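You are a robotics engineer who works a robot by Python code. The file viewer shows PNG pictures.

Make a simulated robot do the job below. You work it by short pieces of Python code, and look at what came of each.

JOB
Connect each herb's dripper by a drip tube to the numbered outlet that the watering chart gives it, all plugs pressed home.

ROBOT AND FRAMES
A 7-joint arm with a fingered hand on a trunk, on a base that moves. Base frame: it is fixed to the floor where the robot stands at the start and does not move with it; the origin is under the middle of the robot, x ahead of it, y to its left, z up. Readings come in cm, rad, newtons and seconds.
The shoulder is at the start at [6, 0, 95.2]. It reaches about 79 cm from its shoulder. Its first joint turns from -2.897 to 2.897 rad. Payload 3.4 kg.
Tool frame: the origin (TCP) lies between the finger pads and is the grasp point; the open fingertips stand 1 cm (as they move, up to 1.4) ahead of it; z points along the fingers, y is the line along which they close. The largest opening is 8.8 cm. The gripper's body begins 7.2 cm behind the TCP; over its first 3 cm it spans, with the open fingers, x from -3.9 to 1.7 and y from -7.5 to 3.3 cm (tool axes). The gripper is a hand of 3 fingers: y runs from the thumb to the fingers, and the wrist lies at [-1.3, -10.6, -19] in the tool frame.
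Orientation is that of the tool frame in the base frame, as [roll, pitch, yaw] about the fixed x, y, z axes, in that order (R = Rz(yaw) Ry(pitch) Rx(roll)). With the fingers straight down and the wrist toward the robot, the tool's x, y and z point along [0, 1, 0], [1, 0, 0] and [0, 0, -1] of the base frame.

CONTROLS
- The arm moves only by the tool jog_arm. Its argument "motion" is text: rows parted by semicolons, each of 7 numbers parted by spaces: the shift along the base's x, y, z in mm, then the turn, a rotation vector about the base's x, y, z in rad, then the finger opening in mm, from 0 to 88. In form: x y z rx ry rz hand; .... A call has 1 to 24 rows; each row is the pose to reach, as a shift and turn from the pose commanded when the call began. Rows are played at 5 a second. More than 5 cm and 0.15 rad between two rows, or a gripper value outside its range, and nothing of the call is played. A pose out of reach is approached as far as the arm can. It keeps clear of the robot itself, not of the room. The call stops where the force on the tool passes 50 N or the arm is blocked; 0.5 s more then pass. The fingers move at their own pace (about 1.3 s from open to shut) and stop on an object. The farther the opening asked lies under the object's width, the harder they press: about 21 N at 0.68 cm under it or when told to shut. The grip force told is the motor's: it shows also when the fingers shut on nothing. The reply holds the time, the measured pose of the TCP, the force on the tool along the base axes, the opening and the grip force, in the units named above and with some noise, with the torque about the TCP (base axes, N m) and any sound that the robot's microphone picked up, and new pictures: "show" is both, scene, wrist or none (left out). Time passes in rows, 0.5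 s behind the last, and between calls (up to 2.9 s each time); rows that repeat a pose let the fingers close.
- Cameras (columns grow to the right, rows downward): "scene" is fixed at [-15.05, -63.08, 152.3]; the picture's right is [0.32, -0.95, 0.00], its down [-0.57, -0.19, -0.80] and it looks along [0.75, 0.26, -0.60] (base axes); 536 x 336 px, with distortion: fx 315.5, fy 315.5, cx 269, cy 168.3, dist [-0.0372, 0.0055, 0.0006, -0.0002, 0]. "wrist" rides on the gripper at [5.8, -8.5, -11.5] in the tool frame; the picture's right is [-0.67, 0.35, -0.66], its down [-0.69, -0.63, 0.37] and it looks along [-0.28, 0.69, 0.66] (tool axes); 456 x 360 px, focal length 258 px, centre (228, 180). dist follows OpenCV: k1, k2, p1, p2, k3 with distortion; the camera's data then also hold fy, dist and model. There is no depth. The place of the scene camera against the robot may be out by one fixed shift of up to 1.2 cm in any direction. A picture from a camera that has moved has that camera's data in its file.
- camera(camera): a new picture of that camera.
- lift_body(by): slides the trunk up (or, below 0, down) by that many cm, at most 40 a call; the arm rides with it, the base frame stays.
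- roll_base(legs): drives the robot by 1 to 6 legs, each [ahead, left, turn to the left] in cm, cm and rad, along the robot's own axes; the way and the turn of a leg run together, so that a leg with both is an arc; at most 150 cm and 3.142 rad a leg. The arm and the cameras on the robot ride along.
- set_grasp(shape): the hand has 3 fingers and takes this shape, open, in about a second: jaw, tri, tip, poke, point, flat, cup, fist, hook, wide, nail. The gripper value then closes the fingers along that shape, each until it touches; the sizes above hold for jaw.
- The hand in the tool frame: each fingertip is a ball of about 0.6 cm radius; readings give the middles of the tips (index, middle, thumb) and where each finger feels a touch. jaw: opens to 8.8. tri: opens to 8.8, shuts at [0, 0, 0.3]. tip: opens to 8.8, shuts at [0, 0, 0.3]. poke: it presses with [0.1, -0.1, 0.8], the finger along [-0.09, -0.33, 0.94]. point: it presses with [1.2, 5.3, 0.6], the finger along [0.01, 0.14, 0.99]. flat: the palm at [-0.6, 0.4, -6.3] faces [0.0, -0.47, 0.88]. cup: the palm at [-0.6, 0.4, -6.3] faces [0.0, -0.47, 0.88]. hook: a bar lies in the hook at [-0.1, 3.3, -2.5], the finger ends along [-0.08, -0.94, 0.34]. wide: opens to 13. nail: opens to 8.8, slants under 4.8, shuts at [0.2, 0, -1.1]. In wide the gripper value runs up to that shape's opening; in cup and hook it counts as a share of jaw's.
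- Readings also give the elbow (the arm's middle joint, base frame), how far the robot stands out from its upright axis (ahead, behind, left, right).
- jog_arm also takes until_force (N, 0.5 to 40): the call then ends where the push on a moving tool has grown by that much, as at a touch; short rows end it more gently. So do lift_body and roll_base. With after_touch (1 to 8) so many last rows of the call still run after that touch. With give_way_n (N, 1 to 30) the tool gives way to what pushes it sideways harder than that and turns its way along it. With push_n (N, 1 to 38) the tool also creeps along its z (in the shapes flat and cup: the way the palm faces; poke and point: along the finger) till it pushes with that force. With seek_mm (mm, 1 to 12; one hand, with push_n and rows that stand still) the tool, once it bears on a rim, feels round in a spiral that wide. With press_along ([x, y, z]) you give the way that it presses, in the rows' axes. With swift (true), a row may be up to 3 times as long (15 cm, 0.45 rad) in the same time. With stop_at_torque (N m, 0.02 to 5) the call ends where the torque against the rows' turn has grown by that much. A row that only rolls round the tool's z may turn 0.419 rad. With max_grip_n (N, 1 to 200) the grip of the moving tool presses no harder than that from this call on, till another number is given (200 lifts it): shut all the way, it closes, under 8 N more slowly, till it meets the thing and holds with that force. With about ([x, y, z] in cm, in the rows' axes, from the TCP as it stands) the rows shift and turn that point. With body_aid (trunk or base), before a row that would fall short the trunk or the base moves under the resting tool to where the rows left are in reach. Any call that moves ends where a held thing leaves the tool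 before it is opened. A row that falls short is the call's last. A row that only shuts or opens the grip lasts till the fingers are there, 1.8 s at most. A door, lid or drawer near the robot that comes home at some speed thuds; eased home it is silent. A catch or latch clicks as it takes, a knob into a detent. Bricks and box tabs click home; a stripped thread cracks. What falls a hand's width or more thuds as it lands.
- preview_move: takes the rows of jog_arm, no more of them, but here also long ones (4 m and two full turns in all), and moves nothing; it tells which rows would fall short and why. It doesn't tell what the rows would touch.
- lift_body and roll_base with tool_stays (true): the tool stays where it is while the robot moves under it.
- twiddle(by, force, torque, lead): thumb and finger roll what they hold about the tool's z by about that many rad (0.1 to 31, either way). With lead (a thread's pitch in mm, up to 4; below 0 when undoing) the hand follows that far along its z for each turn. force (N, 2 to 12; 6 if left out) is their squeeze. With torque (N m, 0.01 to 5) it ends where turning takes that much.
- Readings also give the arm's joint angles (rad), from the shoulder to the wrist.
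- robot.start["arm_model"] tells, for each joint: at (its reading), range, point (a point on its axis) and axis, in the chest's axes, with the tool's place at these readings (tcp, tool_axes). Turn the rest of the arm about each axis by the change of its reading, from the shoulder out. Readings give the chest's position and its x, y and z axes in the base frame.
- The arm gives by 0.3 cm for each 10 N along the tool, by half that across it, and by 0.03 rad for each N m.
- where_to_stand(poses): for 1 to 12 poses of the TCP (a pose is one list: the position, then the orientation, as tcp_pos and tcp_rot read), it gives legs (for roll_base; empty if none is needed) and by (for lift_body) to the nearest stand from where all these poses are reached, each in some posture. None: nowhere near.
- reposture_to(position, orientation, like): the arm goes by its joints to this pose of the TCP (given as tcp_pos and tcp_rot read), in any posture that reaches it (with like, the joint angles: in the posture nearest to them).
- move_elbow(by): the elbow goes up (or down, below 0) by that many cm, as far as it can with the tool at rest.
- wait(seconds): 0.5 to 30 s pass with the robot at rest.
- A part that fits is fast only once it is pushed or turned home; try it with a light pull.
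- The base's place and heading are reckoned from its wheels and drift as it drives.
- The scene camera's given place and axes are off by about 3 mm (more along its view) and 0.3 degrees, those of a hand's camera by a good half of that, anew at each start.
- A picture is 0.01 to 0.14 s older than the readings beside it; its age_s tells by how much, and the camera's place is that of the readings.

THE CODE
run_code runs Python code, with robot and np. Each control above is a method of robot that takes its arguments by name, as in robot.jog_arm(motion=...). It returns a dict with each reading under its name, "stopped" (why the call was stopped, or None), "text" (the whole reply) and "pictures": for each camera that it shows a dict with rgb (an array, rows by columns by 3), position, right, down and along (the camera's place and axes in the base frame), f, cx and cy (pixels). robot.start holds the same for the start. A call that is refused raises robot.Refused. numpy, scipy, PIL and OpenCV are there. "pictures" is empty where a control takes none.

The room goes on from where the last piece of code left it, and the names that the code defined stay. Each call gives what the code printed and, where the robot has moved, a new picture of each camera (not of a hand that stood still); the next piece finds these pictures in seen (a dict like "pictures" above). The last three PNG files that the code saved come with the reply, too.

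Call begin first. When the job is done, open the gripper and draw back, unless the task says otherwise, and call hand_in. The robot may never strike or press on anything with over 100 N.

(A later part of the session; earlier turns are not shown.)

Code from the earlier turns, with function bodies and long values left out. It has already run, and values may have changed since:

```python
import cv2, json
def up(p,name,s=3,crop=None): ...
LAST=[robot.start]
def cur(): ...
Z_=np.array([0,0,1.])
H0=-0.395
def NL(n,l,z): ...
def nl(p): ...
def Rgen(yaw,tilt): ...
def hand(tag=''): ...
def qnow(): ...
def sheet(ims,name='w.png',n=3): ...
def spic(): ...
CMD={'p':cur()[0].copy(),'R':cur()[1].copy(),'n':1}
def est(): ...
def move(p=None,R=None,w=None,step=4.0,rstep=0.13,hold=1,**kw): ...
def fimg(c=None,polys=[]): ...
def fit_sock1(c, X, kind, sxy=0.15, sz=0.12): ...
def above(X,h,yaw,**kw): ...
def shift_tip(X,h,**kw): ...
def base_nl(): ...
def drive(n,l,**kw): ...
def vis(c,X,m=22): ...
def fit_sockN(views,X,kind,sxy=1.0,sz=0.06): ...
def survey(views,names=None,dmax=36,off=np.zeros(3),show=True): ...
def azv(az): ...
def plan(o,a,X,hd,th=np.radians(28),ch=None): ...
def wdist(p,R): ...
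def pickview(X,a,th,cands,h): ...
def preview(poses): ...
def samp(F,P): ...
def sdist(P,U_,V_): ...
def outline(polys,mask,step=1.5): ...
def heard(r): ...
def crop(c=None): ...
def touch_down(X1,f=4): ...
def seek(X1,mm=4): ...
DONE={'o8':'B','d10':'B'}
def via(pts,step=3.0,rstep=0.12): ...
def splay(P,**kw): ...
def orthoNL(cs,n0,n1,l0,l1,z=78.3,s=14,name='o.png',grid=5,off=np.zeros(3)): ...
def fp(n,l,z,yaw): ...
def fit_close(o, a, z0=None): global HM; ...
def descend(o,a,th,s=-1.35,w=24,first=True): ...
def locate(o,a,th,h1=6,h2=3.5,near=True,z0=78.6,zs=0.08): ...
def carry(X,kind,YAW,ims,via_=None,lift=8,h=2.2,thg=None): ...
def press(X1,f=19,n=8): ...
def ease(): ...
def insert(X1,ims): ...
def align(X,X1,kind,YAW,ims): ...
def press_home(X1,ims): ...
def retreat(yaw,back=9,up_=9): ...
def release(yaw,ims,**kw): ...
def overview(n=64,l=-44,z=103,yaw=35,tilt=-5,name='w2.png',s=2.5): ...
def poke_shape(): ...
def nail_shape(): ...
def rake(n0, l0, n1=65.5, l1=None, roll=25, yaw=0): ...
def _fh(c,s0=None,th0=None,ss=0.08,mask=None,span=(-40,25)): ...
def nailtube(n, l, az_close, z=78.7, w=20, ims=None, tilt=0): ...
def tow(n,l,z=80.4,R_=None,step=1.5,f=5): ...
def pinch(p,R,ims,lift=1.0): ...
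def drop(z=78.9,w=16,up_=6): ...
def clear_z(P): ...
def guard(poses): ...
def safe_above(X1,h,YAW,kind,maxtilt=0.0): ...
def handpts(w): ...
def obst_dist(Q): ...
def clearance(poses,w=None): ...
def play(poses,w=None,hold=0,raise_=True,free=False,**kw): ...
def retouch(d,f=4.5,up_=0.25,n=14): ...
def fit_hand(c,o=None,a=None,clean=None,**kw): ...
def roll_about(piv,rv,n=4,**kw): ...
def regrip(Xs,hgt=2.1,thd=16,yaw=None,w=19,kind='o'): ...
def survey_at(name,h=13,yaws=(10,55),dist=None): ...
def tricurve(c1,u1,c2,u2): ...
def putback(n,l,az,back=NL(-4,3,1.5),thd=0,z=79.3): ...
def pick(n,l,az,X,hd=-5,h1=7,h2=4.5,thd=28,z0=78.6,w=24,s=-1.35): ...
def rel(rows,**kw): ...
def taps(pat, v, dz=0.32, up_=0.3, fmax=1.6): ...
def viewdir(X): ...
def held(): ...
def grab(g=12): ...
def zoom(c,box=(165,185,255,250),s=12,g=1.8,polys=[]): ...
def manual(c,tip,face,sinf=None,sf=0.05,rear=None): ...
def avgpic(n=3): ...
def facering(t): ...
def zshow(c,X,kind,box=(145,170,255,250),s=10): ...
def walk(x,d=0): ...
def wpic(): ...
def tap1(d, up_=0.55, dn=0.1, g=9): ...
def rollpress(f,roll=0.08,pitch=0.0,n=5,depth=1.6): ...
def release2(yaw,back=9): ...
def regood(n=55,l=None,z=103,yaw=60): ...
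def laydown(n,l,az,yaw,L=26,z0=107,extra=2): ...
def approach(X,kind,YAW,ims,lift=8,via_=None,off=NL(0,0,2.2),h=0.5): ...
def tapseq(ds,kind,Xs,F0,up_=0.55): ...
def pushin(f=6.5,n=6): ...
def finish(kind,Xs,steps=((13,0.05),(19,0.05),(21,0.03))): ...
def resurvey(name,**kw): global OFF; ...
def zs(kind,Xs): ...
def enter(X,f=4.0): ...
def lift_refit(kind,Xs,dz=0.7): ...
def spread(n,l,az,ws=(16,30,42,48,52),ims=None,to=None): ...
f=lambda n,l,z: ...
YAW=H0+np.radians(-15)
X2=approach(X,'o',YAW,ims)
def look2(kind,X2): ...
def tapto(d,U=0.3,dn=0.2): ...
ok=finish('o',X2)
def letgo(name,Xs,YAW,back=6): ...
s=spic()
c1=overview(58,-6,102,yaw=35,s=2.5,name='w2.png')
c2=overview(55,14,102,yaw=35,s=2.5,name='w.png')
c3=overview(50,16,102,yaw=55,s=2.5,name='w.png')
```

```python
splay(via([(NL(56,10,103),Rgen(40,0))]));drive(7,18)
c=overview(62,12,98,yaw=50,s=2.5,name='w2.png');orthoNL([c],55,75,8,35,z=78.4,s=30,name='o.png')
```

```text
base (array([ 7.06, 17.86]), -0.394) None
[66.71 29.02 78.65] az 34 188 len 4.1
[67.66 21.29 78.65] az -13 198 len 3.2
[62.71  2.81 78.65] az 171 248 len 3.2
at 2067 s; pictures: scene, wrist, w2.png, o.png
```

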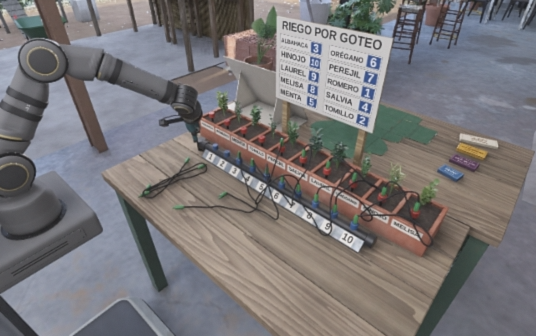

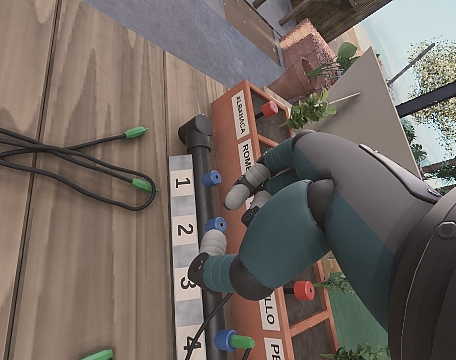

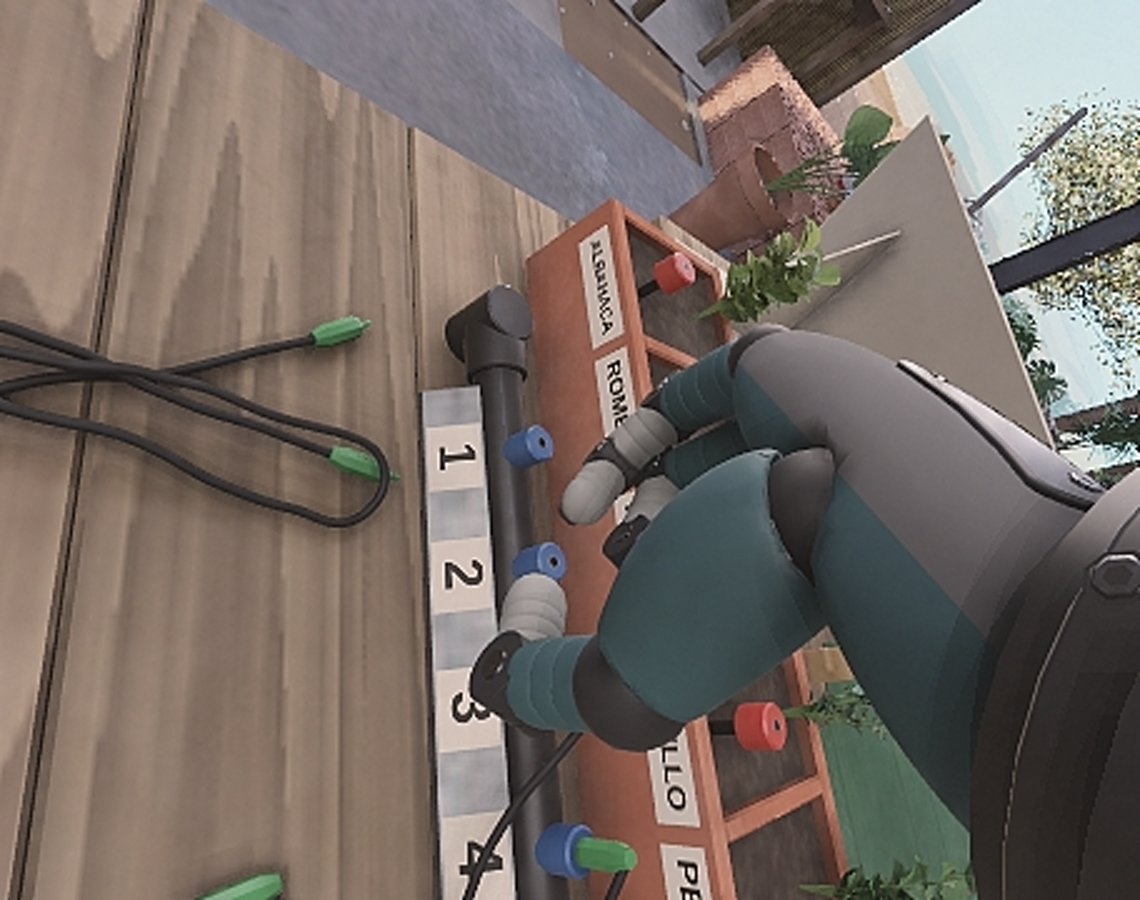

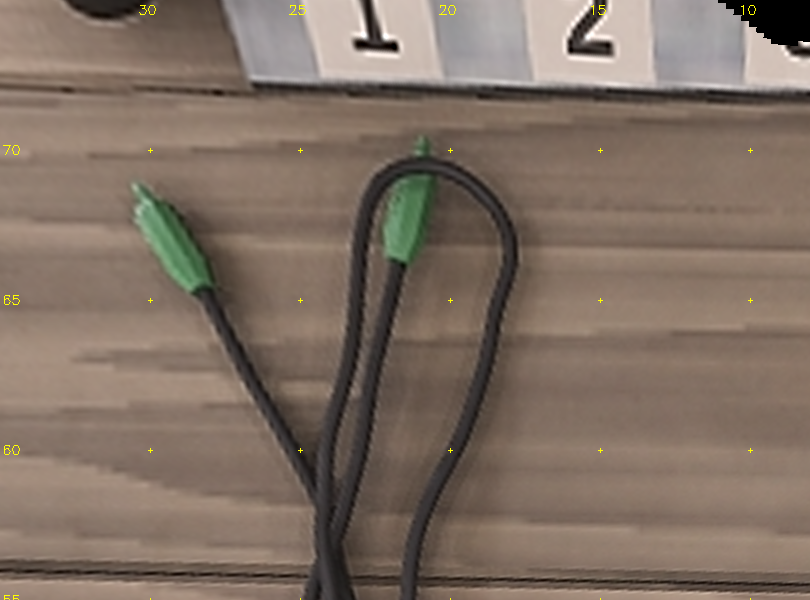

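```python
ims=[];p,R=nailtube(66.0,17.9,85,z=78.65,w=14,ims=ims);print(qnow());sheet(ims)
```

```text
Traceback (most recent call last):
  File "code111", line 6, in nailtube
    move(viewz(b,R,(150,230),4),R);c=wpic();u=pj(c,b)[0].astype(int)
    ~~~~^^^^^^^^^^^^^^^^^^^^^^^^^^
  File "code57", line 37, in move
    return play(line(p,R,step,rstep),w,hold,**kw)
  File "code134", line 29, in play
    return _play0(poses,w,hold,raise_,**kw)
  File "code57", line 28, in play
    if bad: raise Halt([l for l in r['text'].split('\n') if 'out of reach' in l])
            ^^^^^^^^^^^^^^^^^^^^^^^^^^^^^^^^^^^^^^^^^^^^^^^^^^^^^^^^^^^^^^^^^^^^^
Halt: ['out of reach, approached as far as the arm can: row 2 (row 2: the arm is stretched; short by 0.6 cm and 0.0 rad)']
at 2070 s; pictures: scene, wrist
```

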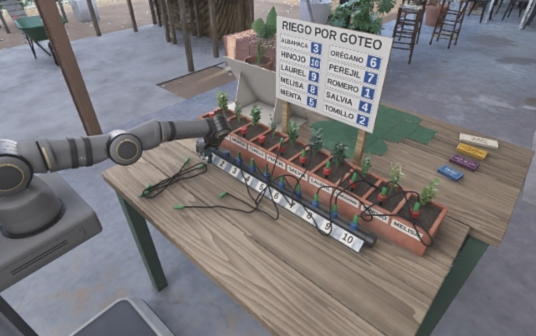

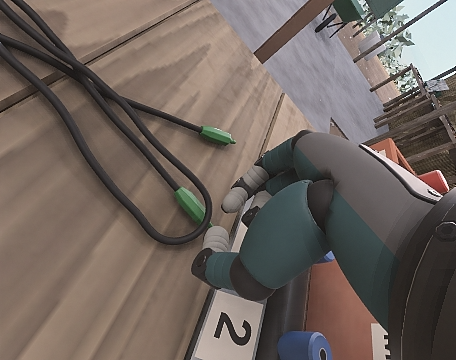

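```python
print(qnow(),nl(np.array(LAST[0]['elbow'])))
splay(via([(NL(64,18,90),Rgen(85,0)),(NL(58,20,101),Rgen(70,0))]));print(qnow(),nl(np.array(LAST[0]['elbow'])))
drive(11.3,17)
```

```text
[ 0.15  1.66 -0.28  0.18 -2.21 -1.42  1.33] [ 38.49  13.45 105.58]
[-0.13  0.49 -0.43  1.64 -2.2  -1.18  1.24] [ 28.2   18.66 132.38]
base (array([11.15, 17.12]), -0.394) None
at 2073 s; pictures: scene, wrist
```

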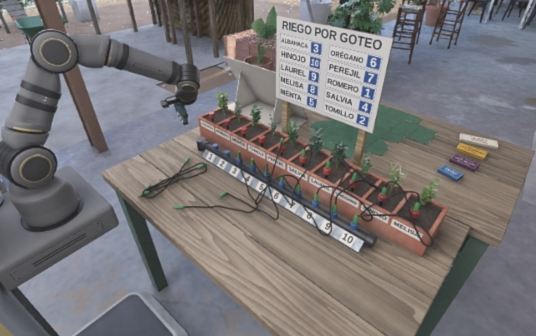

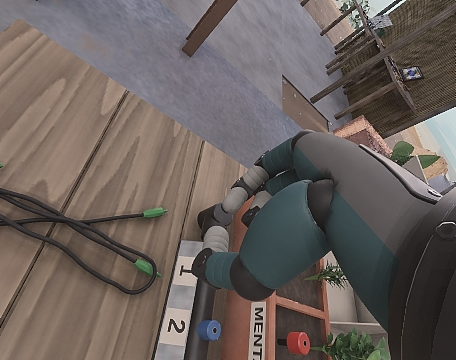

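```python
ims=[];p,R=nailtube(66.0,17.9,80,z=78.65,w=14,ims=ims);print(qnow());sheet(ims)
```

```text
[ 0.01  1.19 -0.31  1.09 -2.07 -1.15  1.02]
at 2076 s; pictures: scene, wrist, w.png
```

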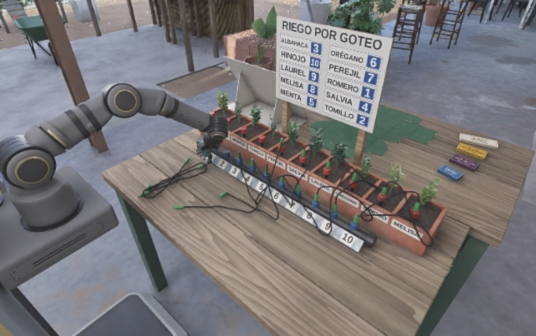

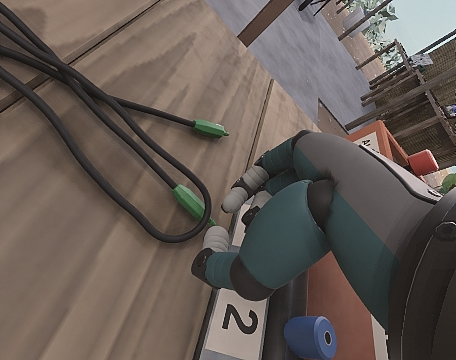

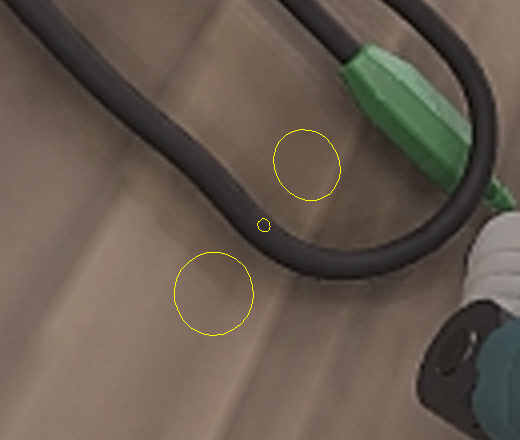

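```python
ims=[];move(p+[0,0,1.5],R);pinch(p,R,ims);sheet(ims)
```

```text
shut z 77.56 w 0.0 g 4.5 tips [[0.42, 0.54, -0.96], [-0.82, -0.28, -4.64], [0.2, -0.8, -1.18]] touch [[0.71, 0.02, -0.35], None, None] mF [0.55, 0.08, 2.57]
lift z 78.41 w 0.0 g 4.8 tips [[0.42, 0.54, -0.96], [-0.85, -0.16, -4.77], [0.2, -0.8, -1.18]] touch None mF None
at 2084 s; pictures: scene, wrist, w.png
```

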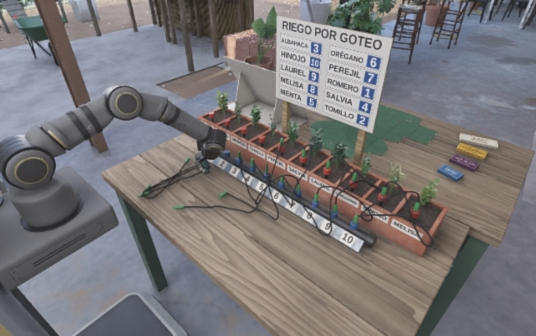

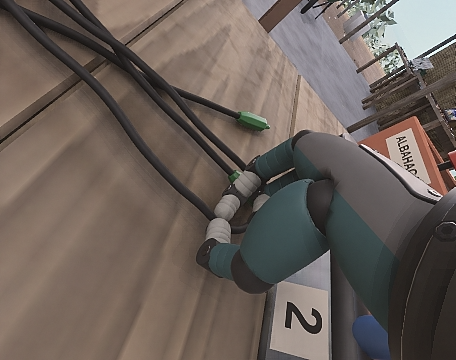

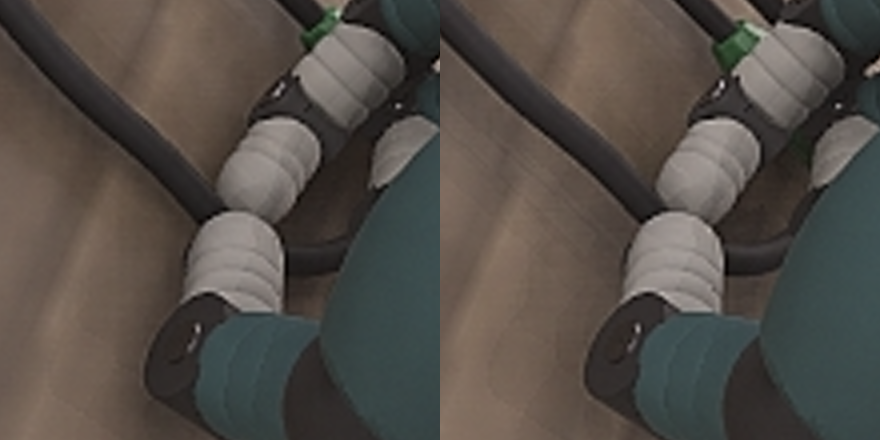

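```python
move(est()[0]+[0,0,2.0],step=0.7,hold=2);hand();up(wpic(),'w.png',4,(110,110,330,300))
```

```text
z 80.60 w 0.0 g 5.2 tips [[0.42, 0.54, -0.96], [-0.85, -0.16, -4.77], [0.2, -0.8, -1.18]] touch None mF [0.02, -0.1, -0.18]
at 2085 s; pictures: scene, wrist, w.png
```

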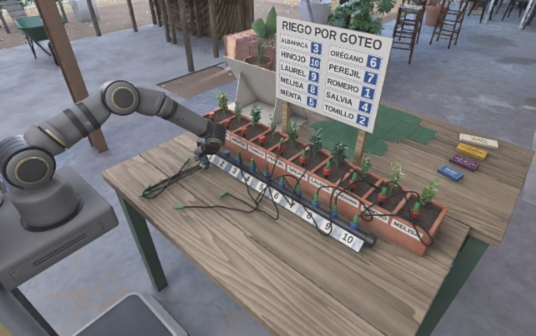

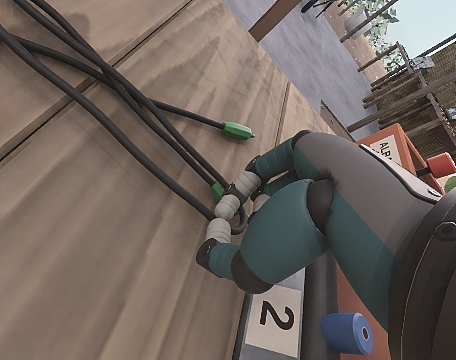

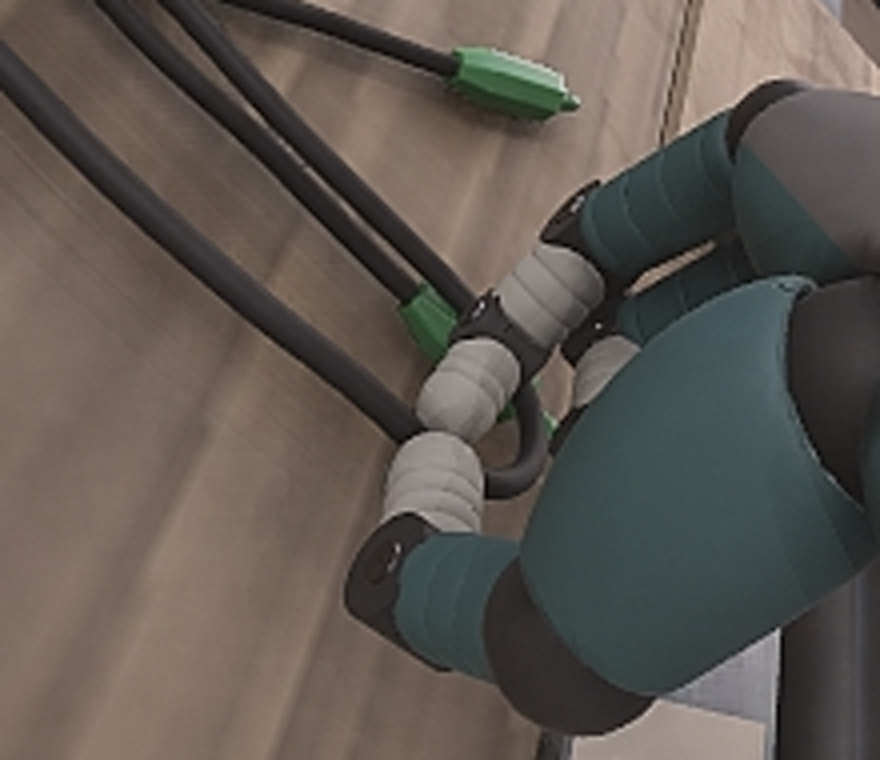

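```python
tow(65,18.5,90,step=1.0);s1=spic();tow(63,20,100,step=1.0);s2=spic();tow(60,22,111,step=1.0);move(hold=4);s3=spic()
sheet([cv2.resize(s['rgb'][50:220,110:250],None,fx=3.7,fy=3.7,interpolation=cv2.INTER_CUBIC) for s in (s1,s2,s3)]);print(qnow())
```

```text
tow F [0.1, 0.7, 0.3] None
tow F [-0.7, 0.4, -0.5] None
tow F [-0.2, 0.0, -0.1] None
[-0.24  0.38 -0.48  1.5  -2.31 -1.41  1.34]
at 2094 s; pictures: scene, wrist, w.png
```

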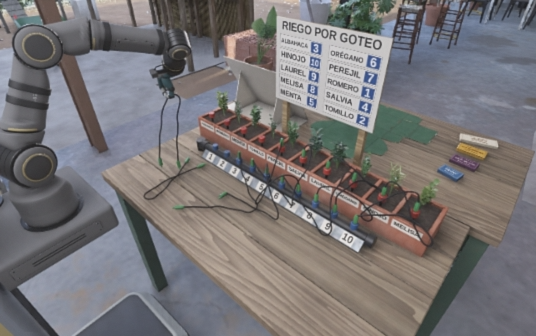

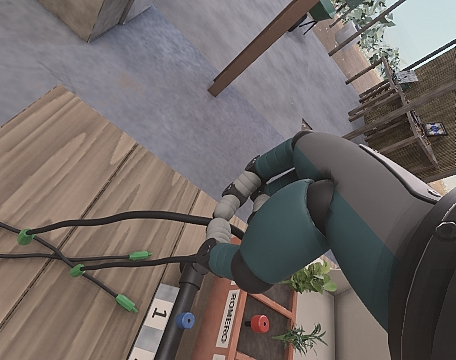

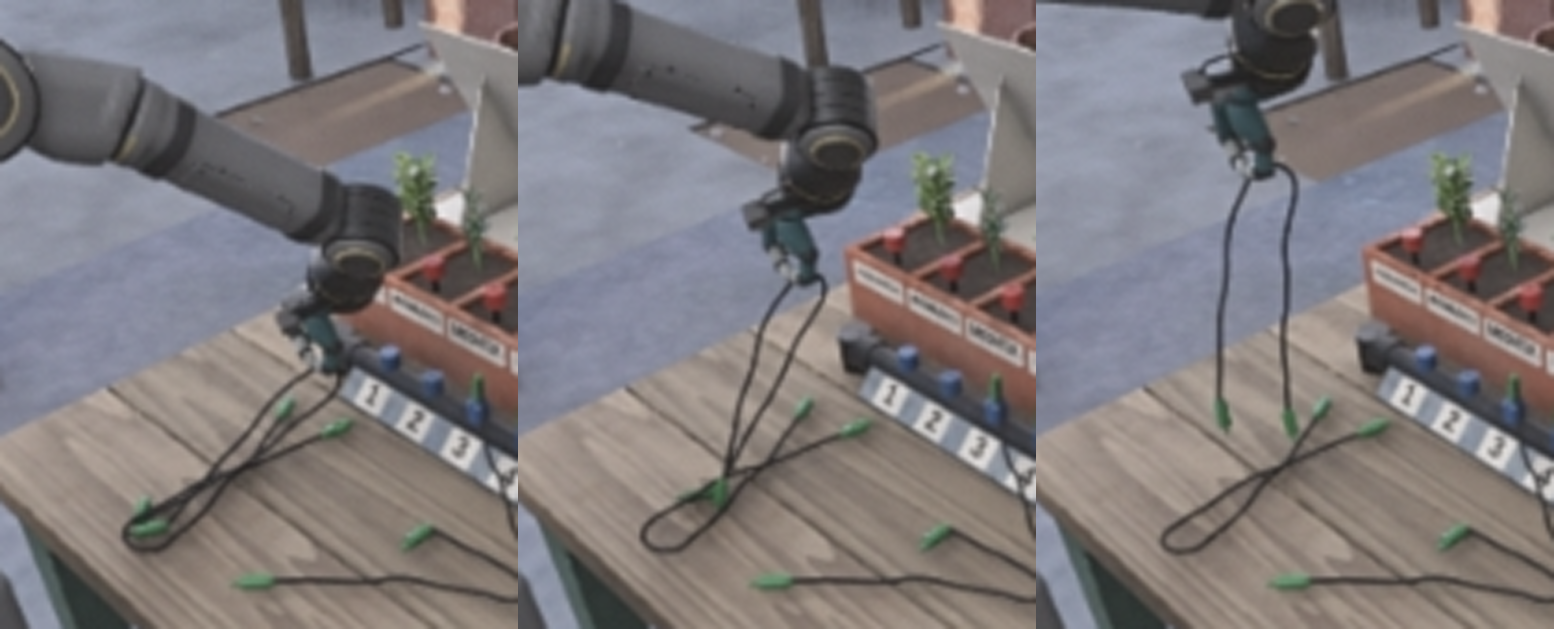

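```python
laydown(55,42,90,82,L=26,z0=110,extra=3);s2=spic();drop();c=overview(56,26,100,yaw=40,s=2.5)
sheet([cv2.resize(s['rgb'][90:260,90:270],None,fx=4,fy=4,interpolation=cv2.INTER_CUBIC) for s in (s2,spic())],n=2)
```

```text
[-0.62  0.27 -0.31  1.66 -2.37 -1.03  1.71]
[ 0.08  0.98 -0.35  1.72 -1.98 -1.06  0.49]
[49.93 35.57 78.65] az 18 261 len 2.5
[66.82 29.04 78.65] az 32 183 len 4.1
[67.87 22.4  78.65] az -23 192 len 3.9
at 2108 s; pictures: scene, wrist, w2.png, w.png
```

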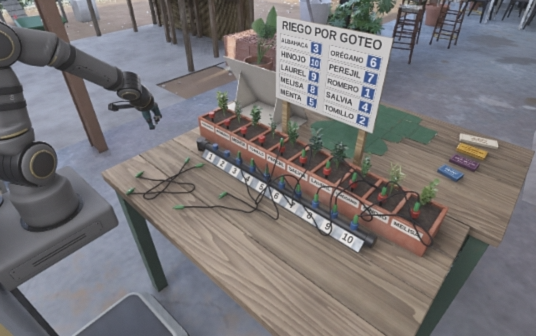

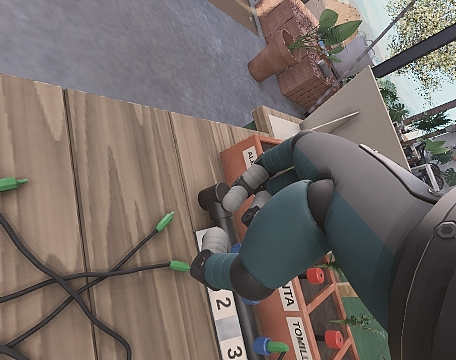

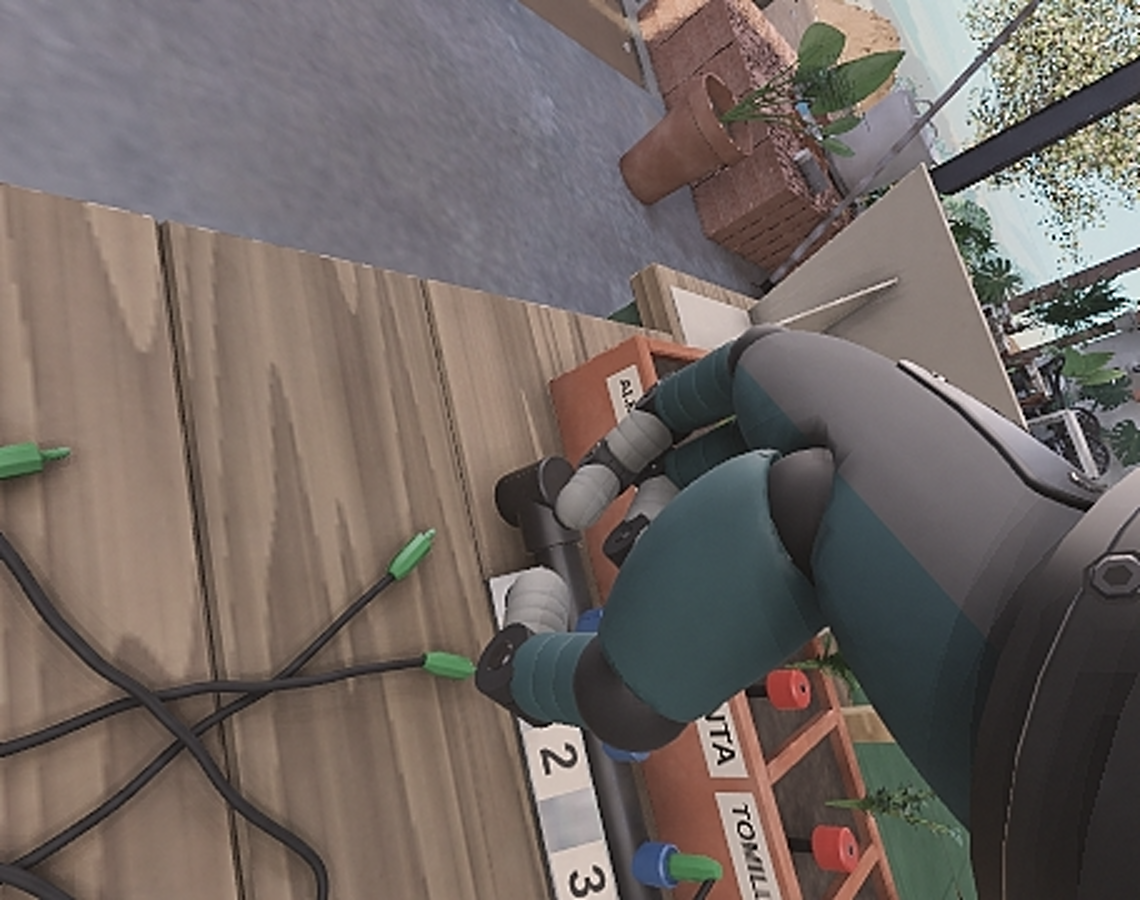

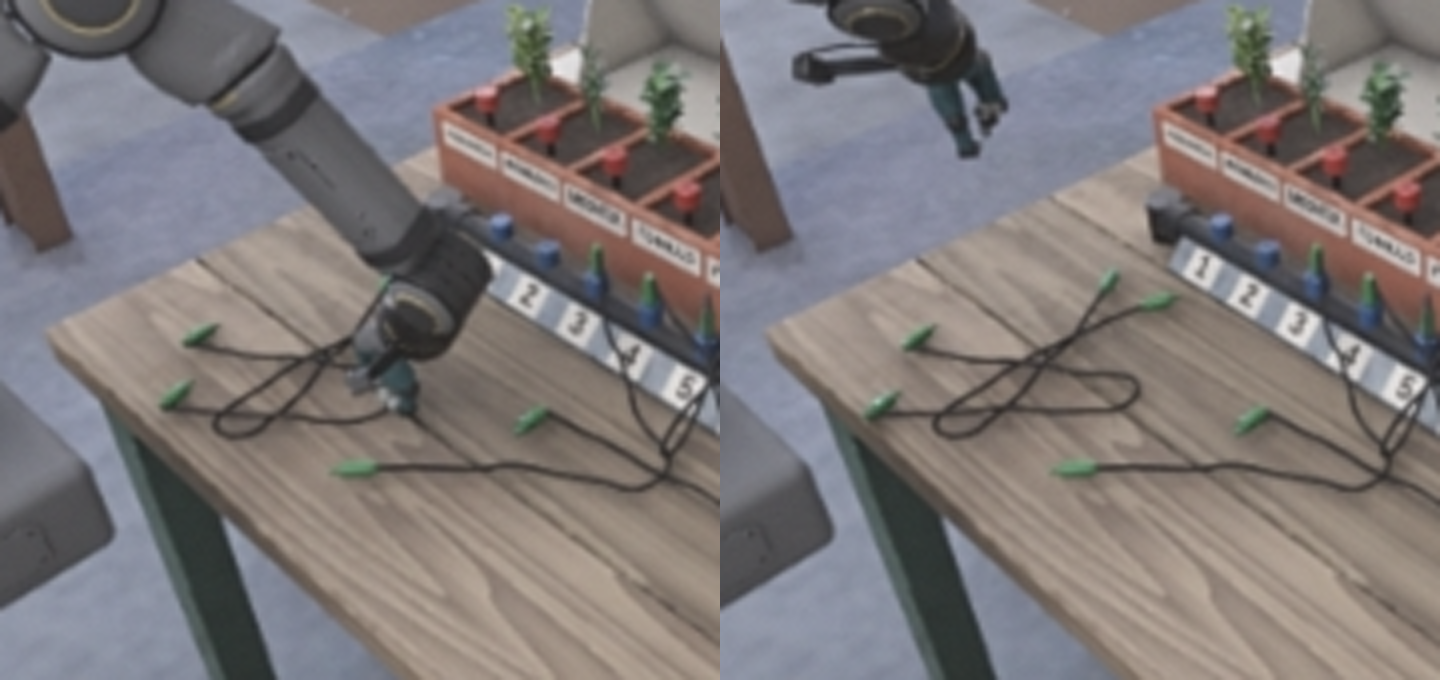

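```python
c1=overview(50,22,101,yaw=60,s=2.5,name='w2.png');c2=overview(48,16,104,yaw=70,s=2.5,name='w2.png')
orthoNL([c,c1,c2],35,75,0,50,z=78.35,s=22,name='o.png');print(qnow())
```

```text
[49.01 35.39 78.65] az 12 245 len 4.0
[41.94 29.1  78.65] az 11 361 len 3.1
[66.77 29.03 78.65] az 32 125 len 4.1
[48.97 35.37 78.65] az 13 147 len 3.8
[41.5  29.   78.65] az 12 252 len 3.9
[66.73 29.02 78.65] az 32 88 len 3.8
[48.27  9.09 78.65] az 136 480 len 4.2
[-0.27 -0.1  -0.64  2.22 -2.45 -1.05  1.16]
at 2112 s; pictures: scene, wrist, w2.png, o.png
```

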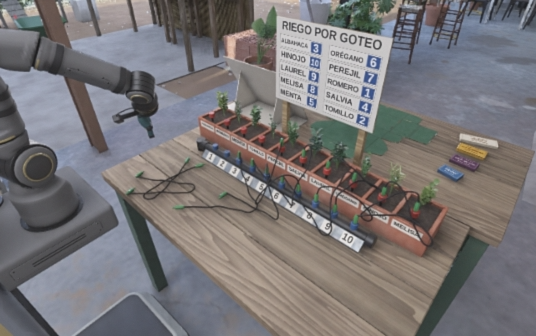

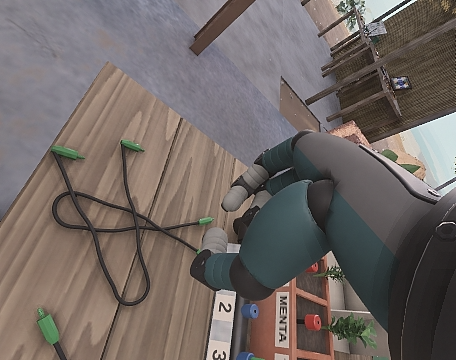

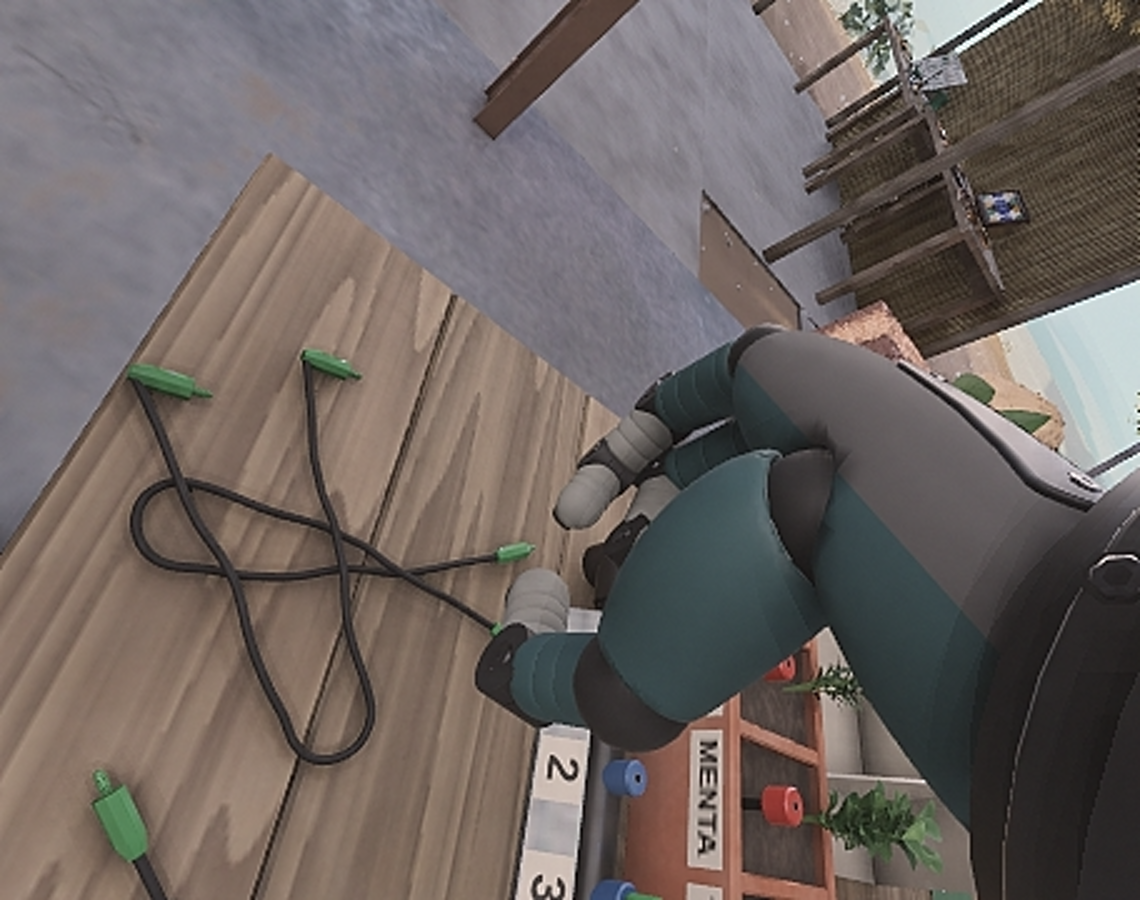

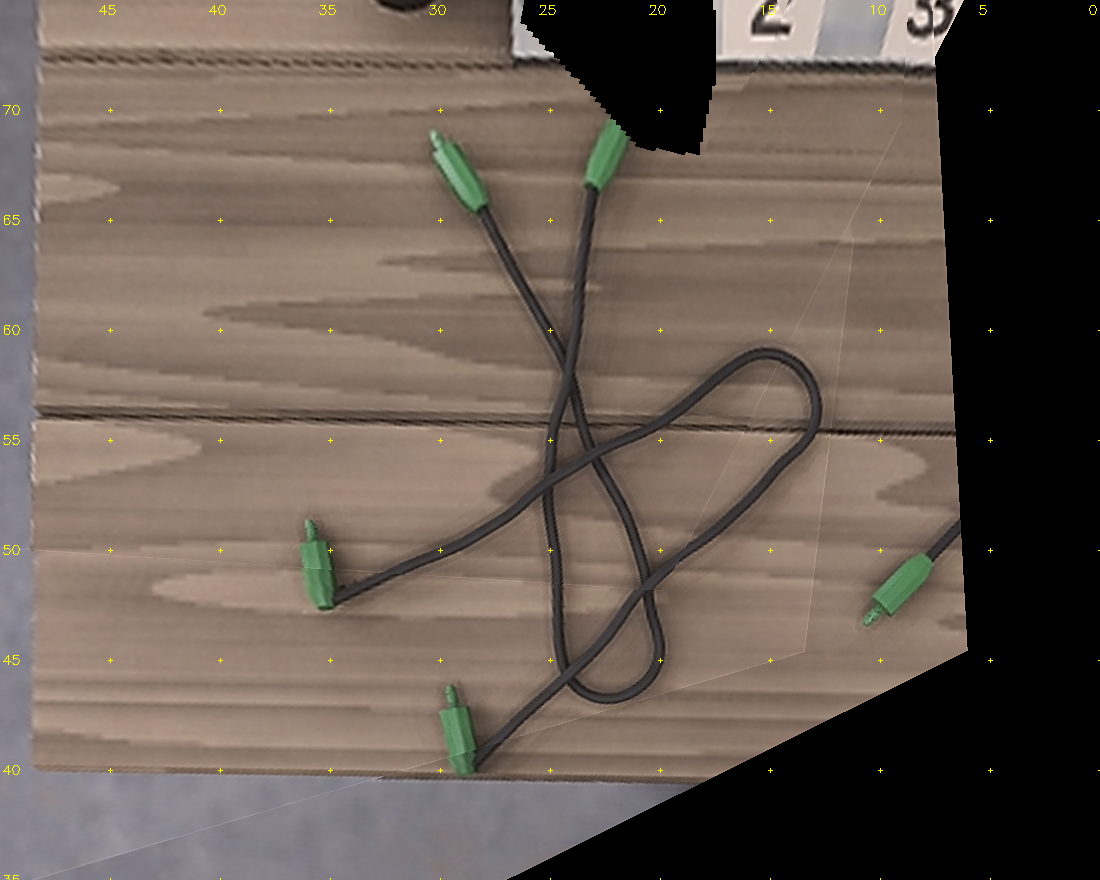

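```python
ims=[];p,R=nailtube(58.15,13.65,125,z=78.65,w=16,ims=ims);print(qnow());sheet(ims)
```

```text
[-0.07  1.16 -0.41  1.21 -2.34 -1.46  0.4 ]
at 2116 s; pictures: scene, wrist, w.png
```

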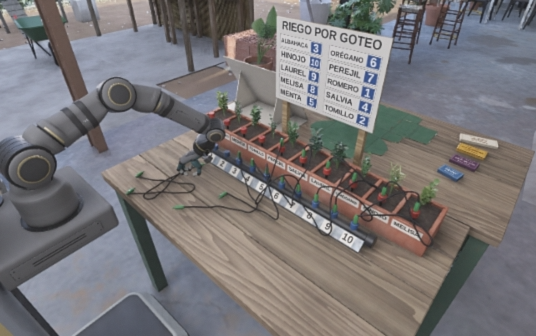

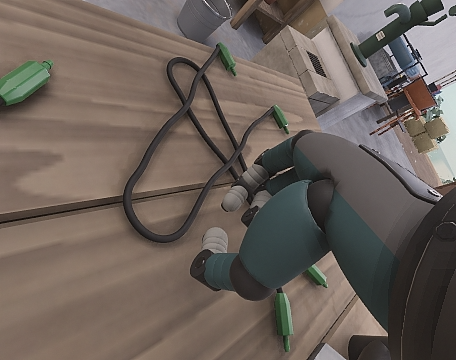

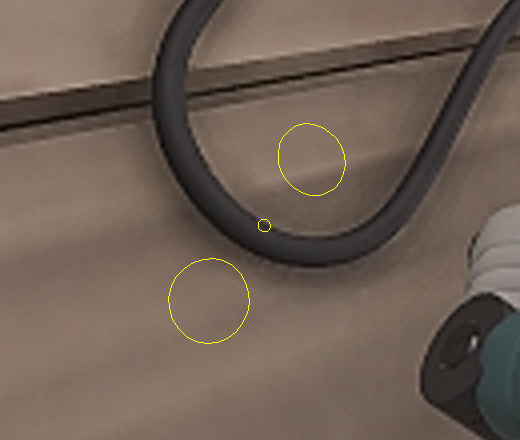

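```python
ims=[];p=p-0.2*R[:,1];move(p+[0,0,1.5],R);pinch(p,R,ims)
tow(58.5,14,88,step=1.0);ims.append(fimg());s1=spic();sheet(ims)
```

```text
shut z 77.72 w 0.01 g 5.6 tips [[0.27, 0.37, -0.9], [-0.66, -0.22, -4.85], [0.19, -0.88, -1.02]] touch [[0.6, 0.0, -0.43], None, None] mF [-0.08, 0.94, 1.9]
lift z 78.46 w 0.01 g 4.2 tips [[0.27, 0.37, -0.9], [-0.66, -0.22, -4.85], [0.19, -0.88, -1.02]] touch None mF None
tow F [-0.3, 0.3, 0.3] None
at 2125 s; pictures: scene, wrist, w.png
```

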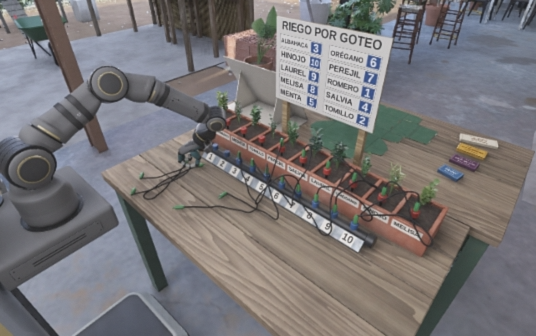

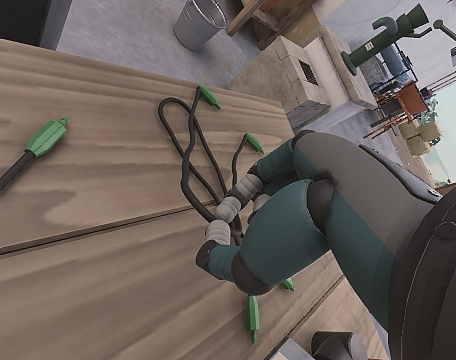

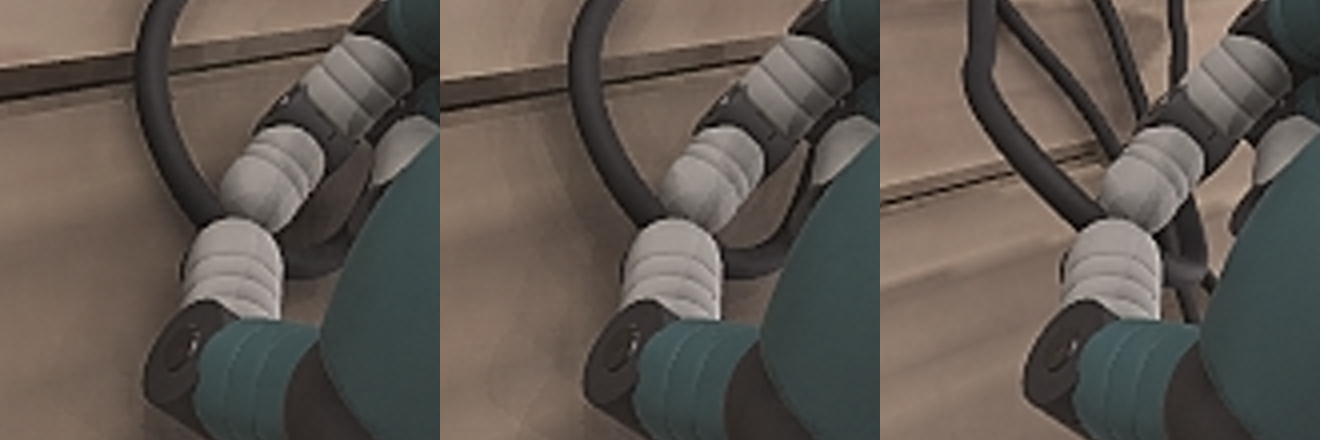

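```python
tow(57,18,98,step=1.0);tow(56,22,109,step=1.0);s1=spic()
laydown(56,43,90,90,L=26,z0=108,extra=5);s2=spic()
sheet([cv2.resize(s['rgb'][70:240,90:270],None,fx=4,fy=4,interpolation=cv2.INTER_CUBIC) for s in (s1,s2)],n=2)
```

```text
tow F [-0.1, 0.1, -0.3] None
tow F [0.1, -0.3, 0.3] None
[-0.73  0.42 -0.47  1.54 -2.26 -1.17  1.54]
[ 0.02  1.07 -0.46  1.58 -2.   -1.2   0.46]
at 2140 s; pictures: scene, wrist, w.png
```

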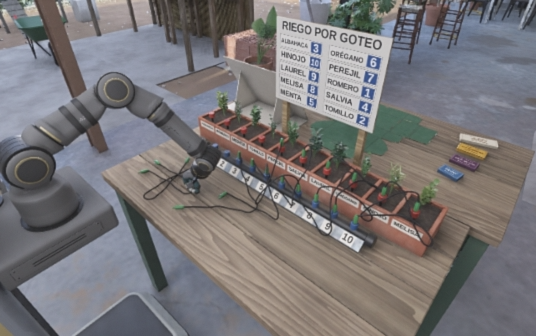

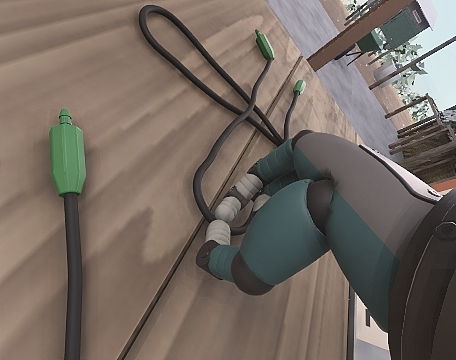

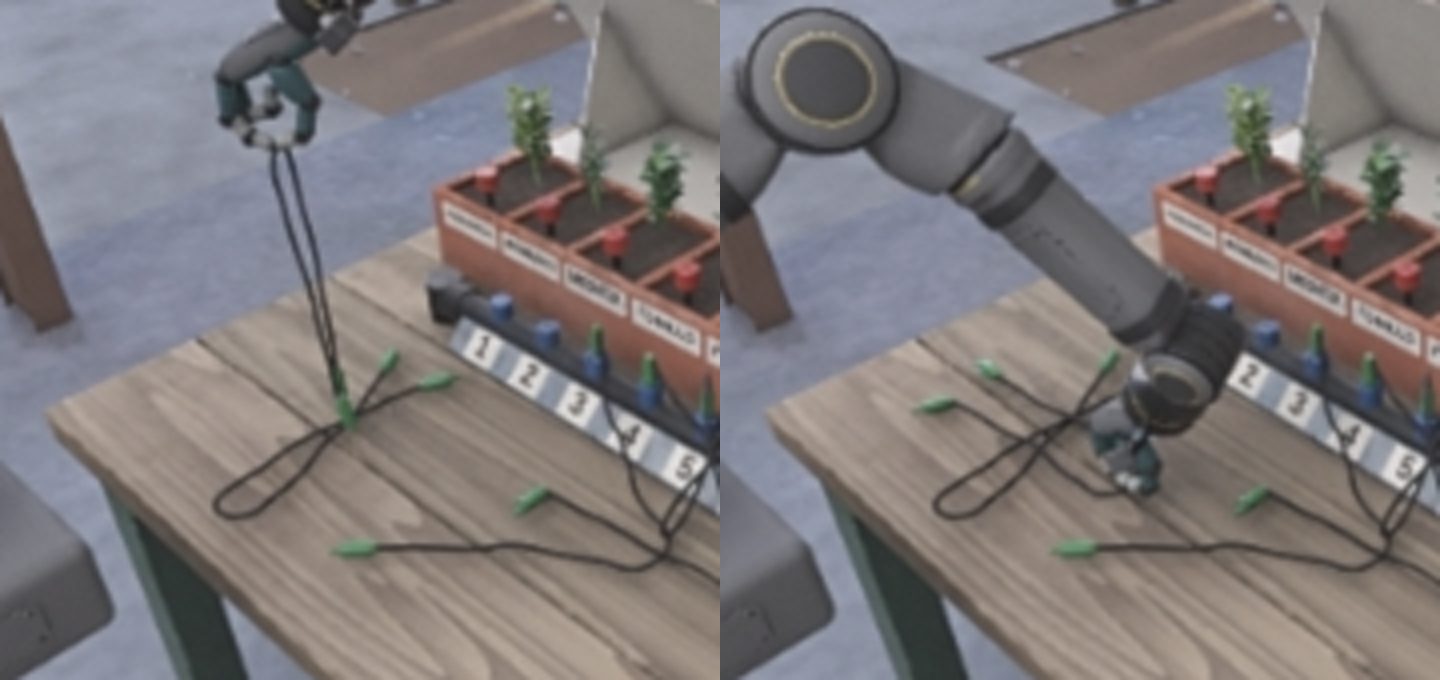

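```python
drop();S,ims0=resurvey('o2',h=12,yaws=(10,50));X=S['o2'][0];print(nl(X));SV=dict(S)
c=overview(56,26,100,yaw=45,s=2.5);orthoNL([c],42,75,10,50,z=78.35,s=22,name='o.png')
```

```text
o1 2 [76.66 22.09 84.11] d [ 0.19 -0.32  0.01] e 0.083 r 1.07
o2 2 [76.54 15.05 84.11] d [ 0.19 -0.35  0.01] e 0.086 r 1.07
d2 2 [86.37 24.73 90.37] d [ 0.22 -0.68  0.02] e 0.049 r 1.20
o3 1 [76.42  8.09 84.1 ] d [ 0.19 -0.3   0.  ] e 0.062 r 1.07
d3 1 [86.27 14.74 90.35] d [ 0.28 -0.78  0.  ] e 0.025 r 1.21
OFF [ 0.2  -0.45  0.  ]
[76.54 15.05 84.11]
[57.81 37.06 78.65] az 88 272 len 4.0
[51.15 35.97 78.65] az 156 437 len 4.1
[66.69 29.13 78.65] az 31 180 len 4.0
[67.71 22.65 78.65] az -24 201 len 3.9
at 2150 s; pictures: scene, wrist, w2.png, o.png
```

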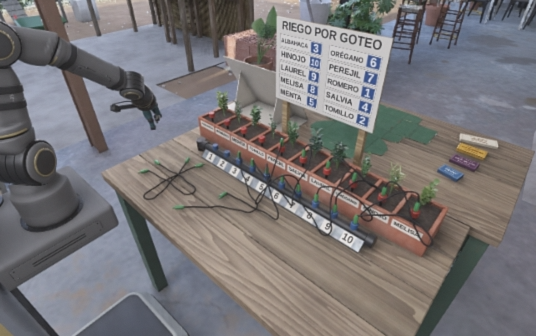

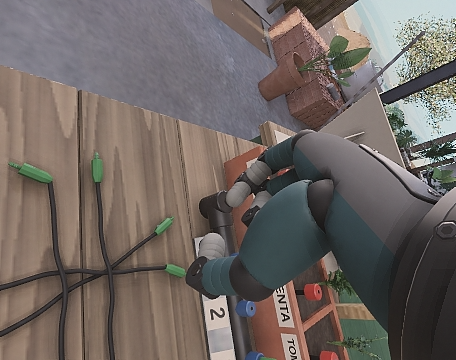

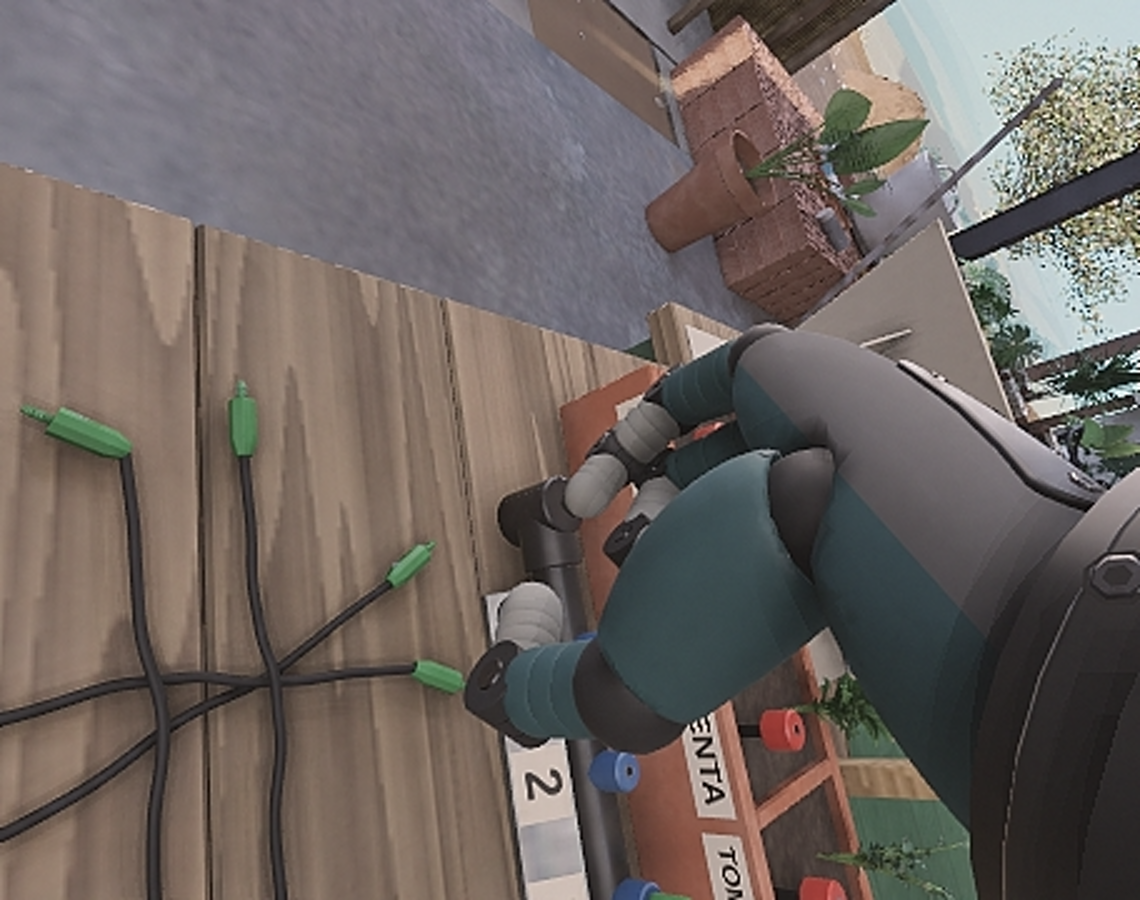

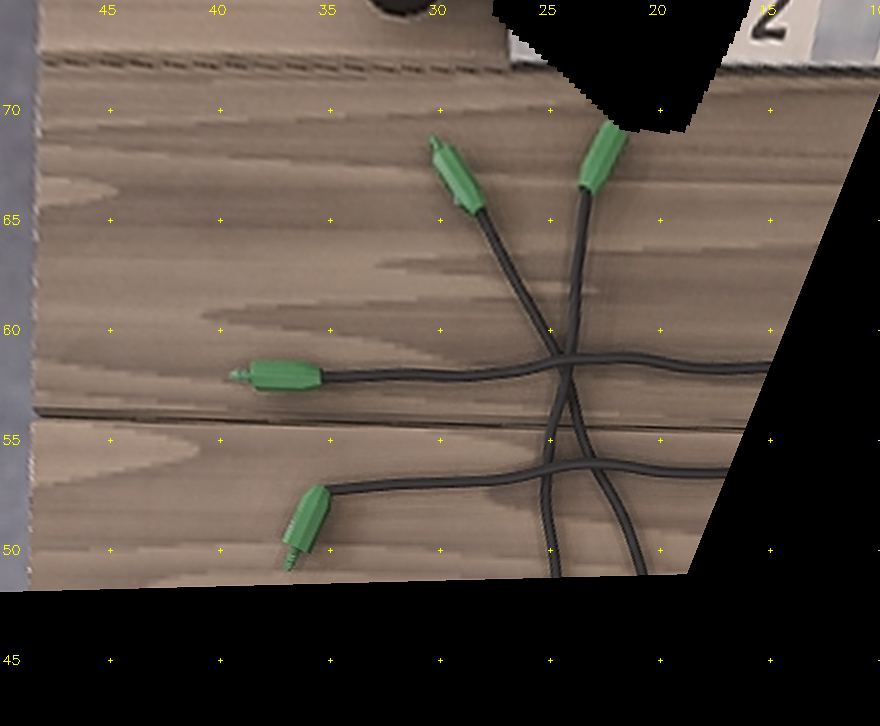

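```python
YAW=H0+np.radians(-15)
ims=pick(57.81,37.06,88,X,hd=-15,w=22,s=-1.5,thd=32);sheet(ims)
```

```text
plan 0.41378271350073076 [ 0.14  0.86  0.43  2.13 -0.13 -0.55  0.4 ] (np.float64(0.43), np.float64(0.19), array([ 0.14,  1.08, -0.07,  1.58, -0.79, -0.9 , -0.9 ]))
now [-0.65  0.07 -0.62  2.22 -2.19 -0.49  1.59]
plug [57.95 38.06 78.64] az 85 pitch -0.15 e 0.020
close fit d [ 0.14 -0.05  0.  ] e 0.011
down: tips z 78.85 touch [None, [-0.95, 0.33, -1.98], None] F [0.9, -0.2, 1.8] True
every row is in reach
at 2160 s; pictures: scene, wrist, w.png
```

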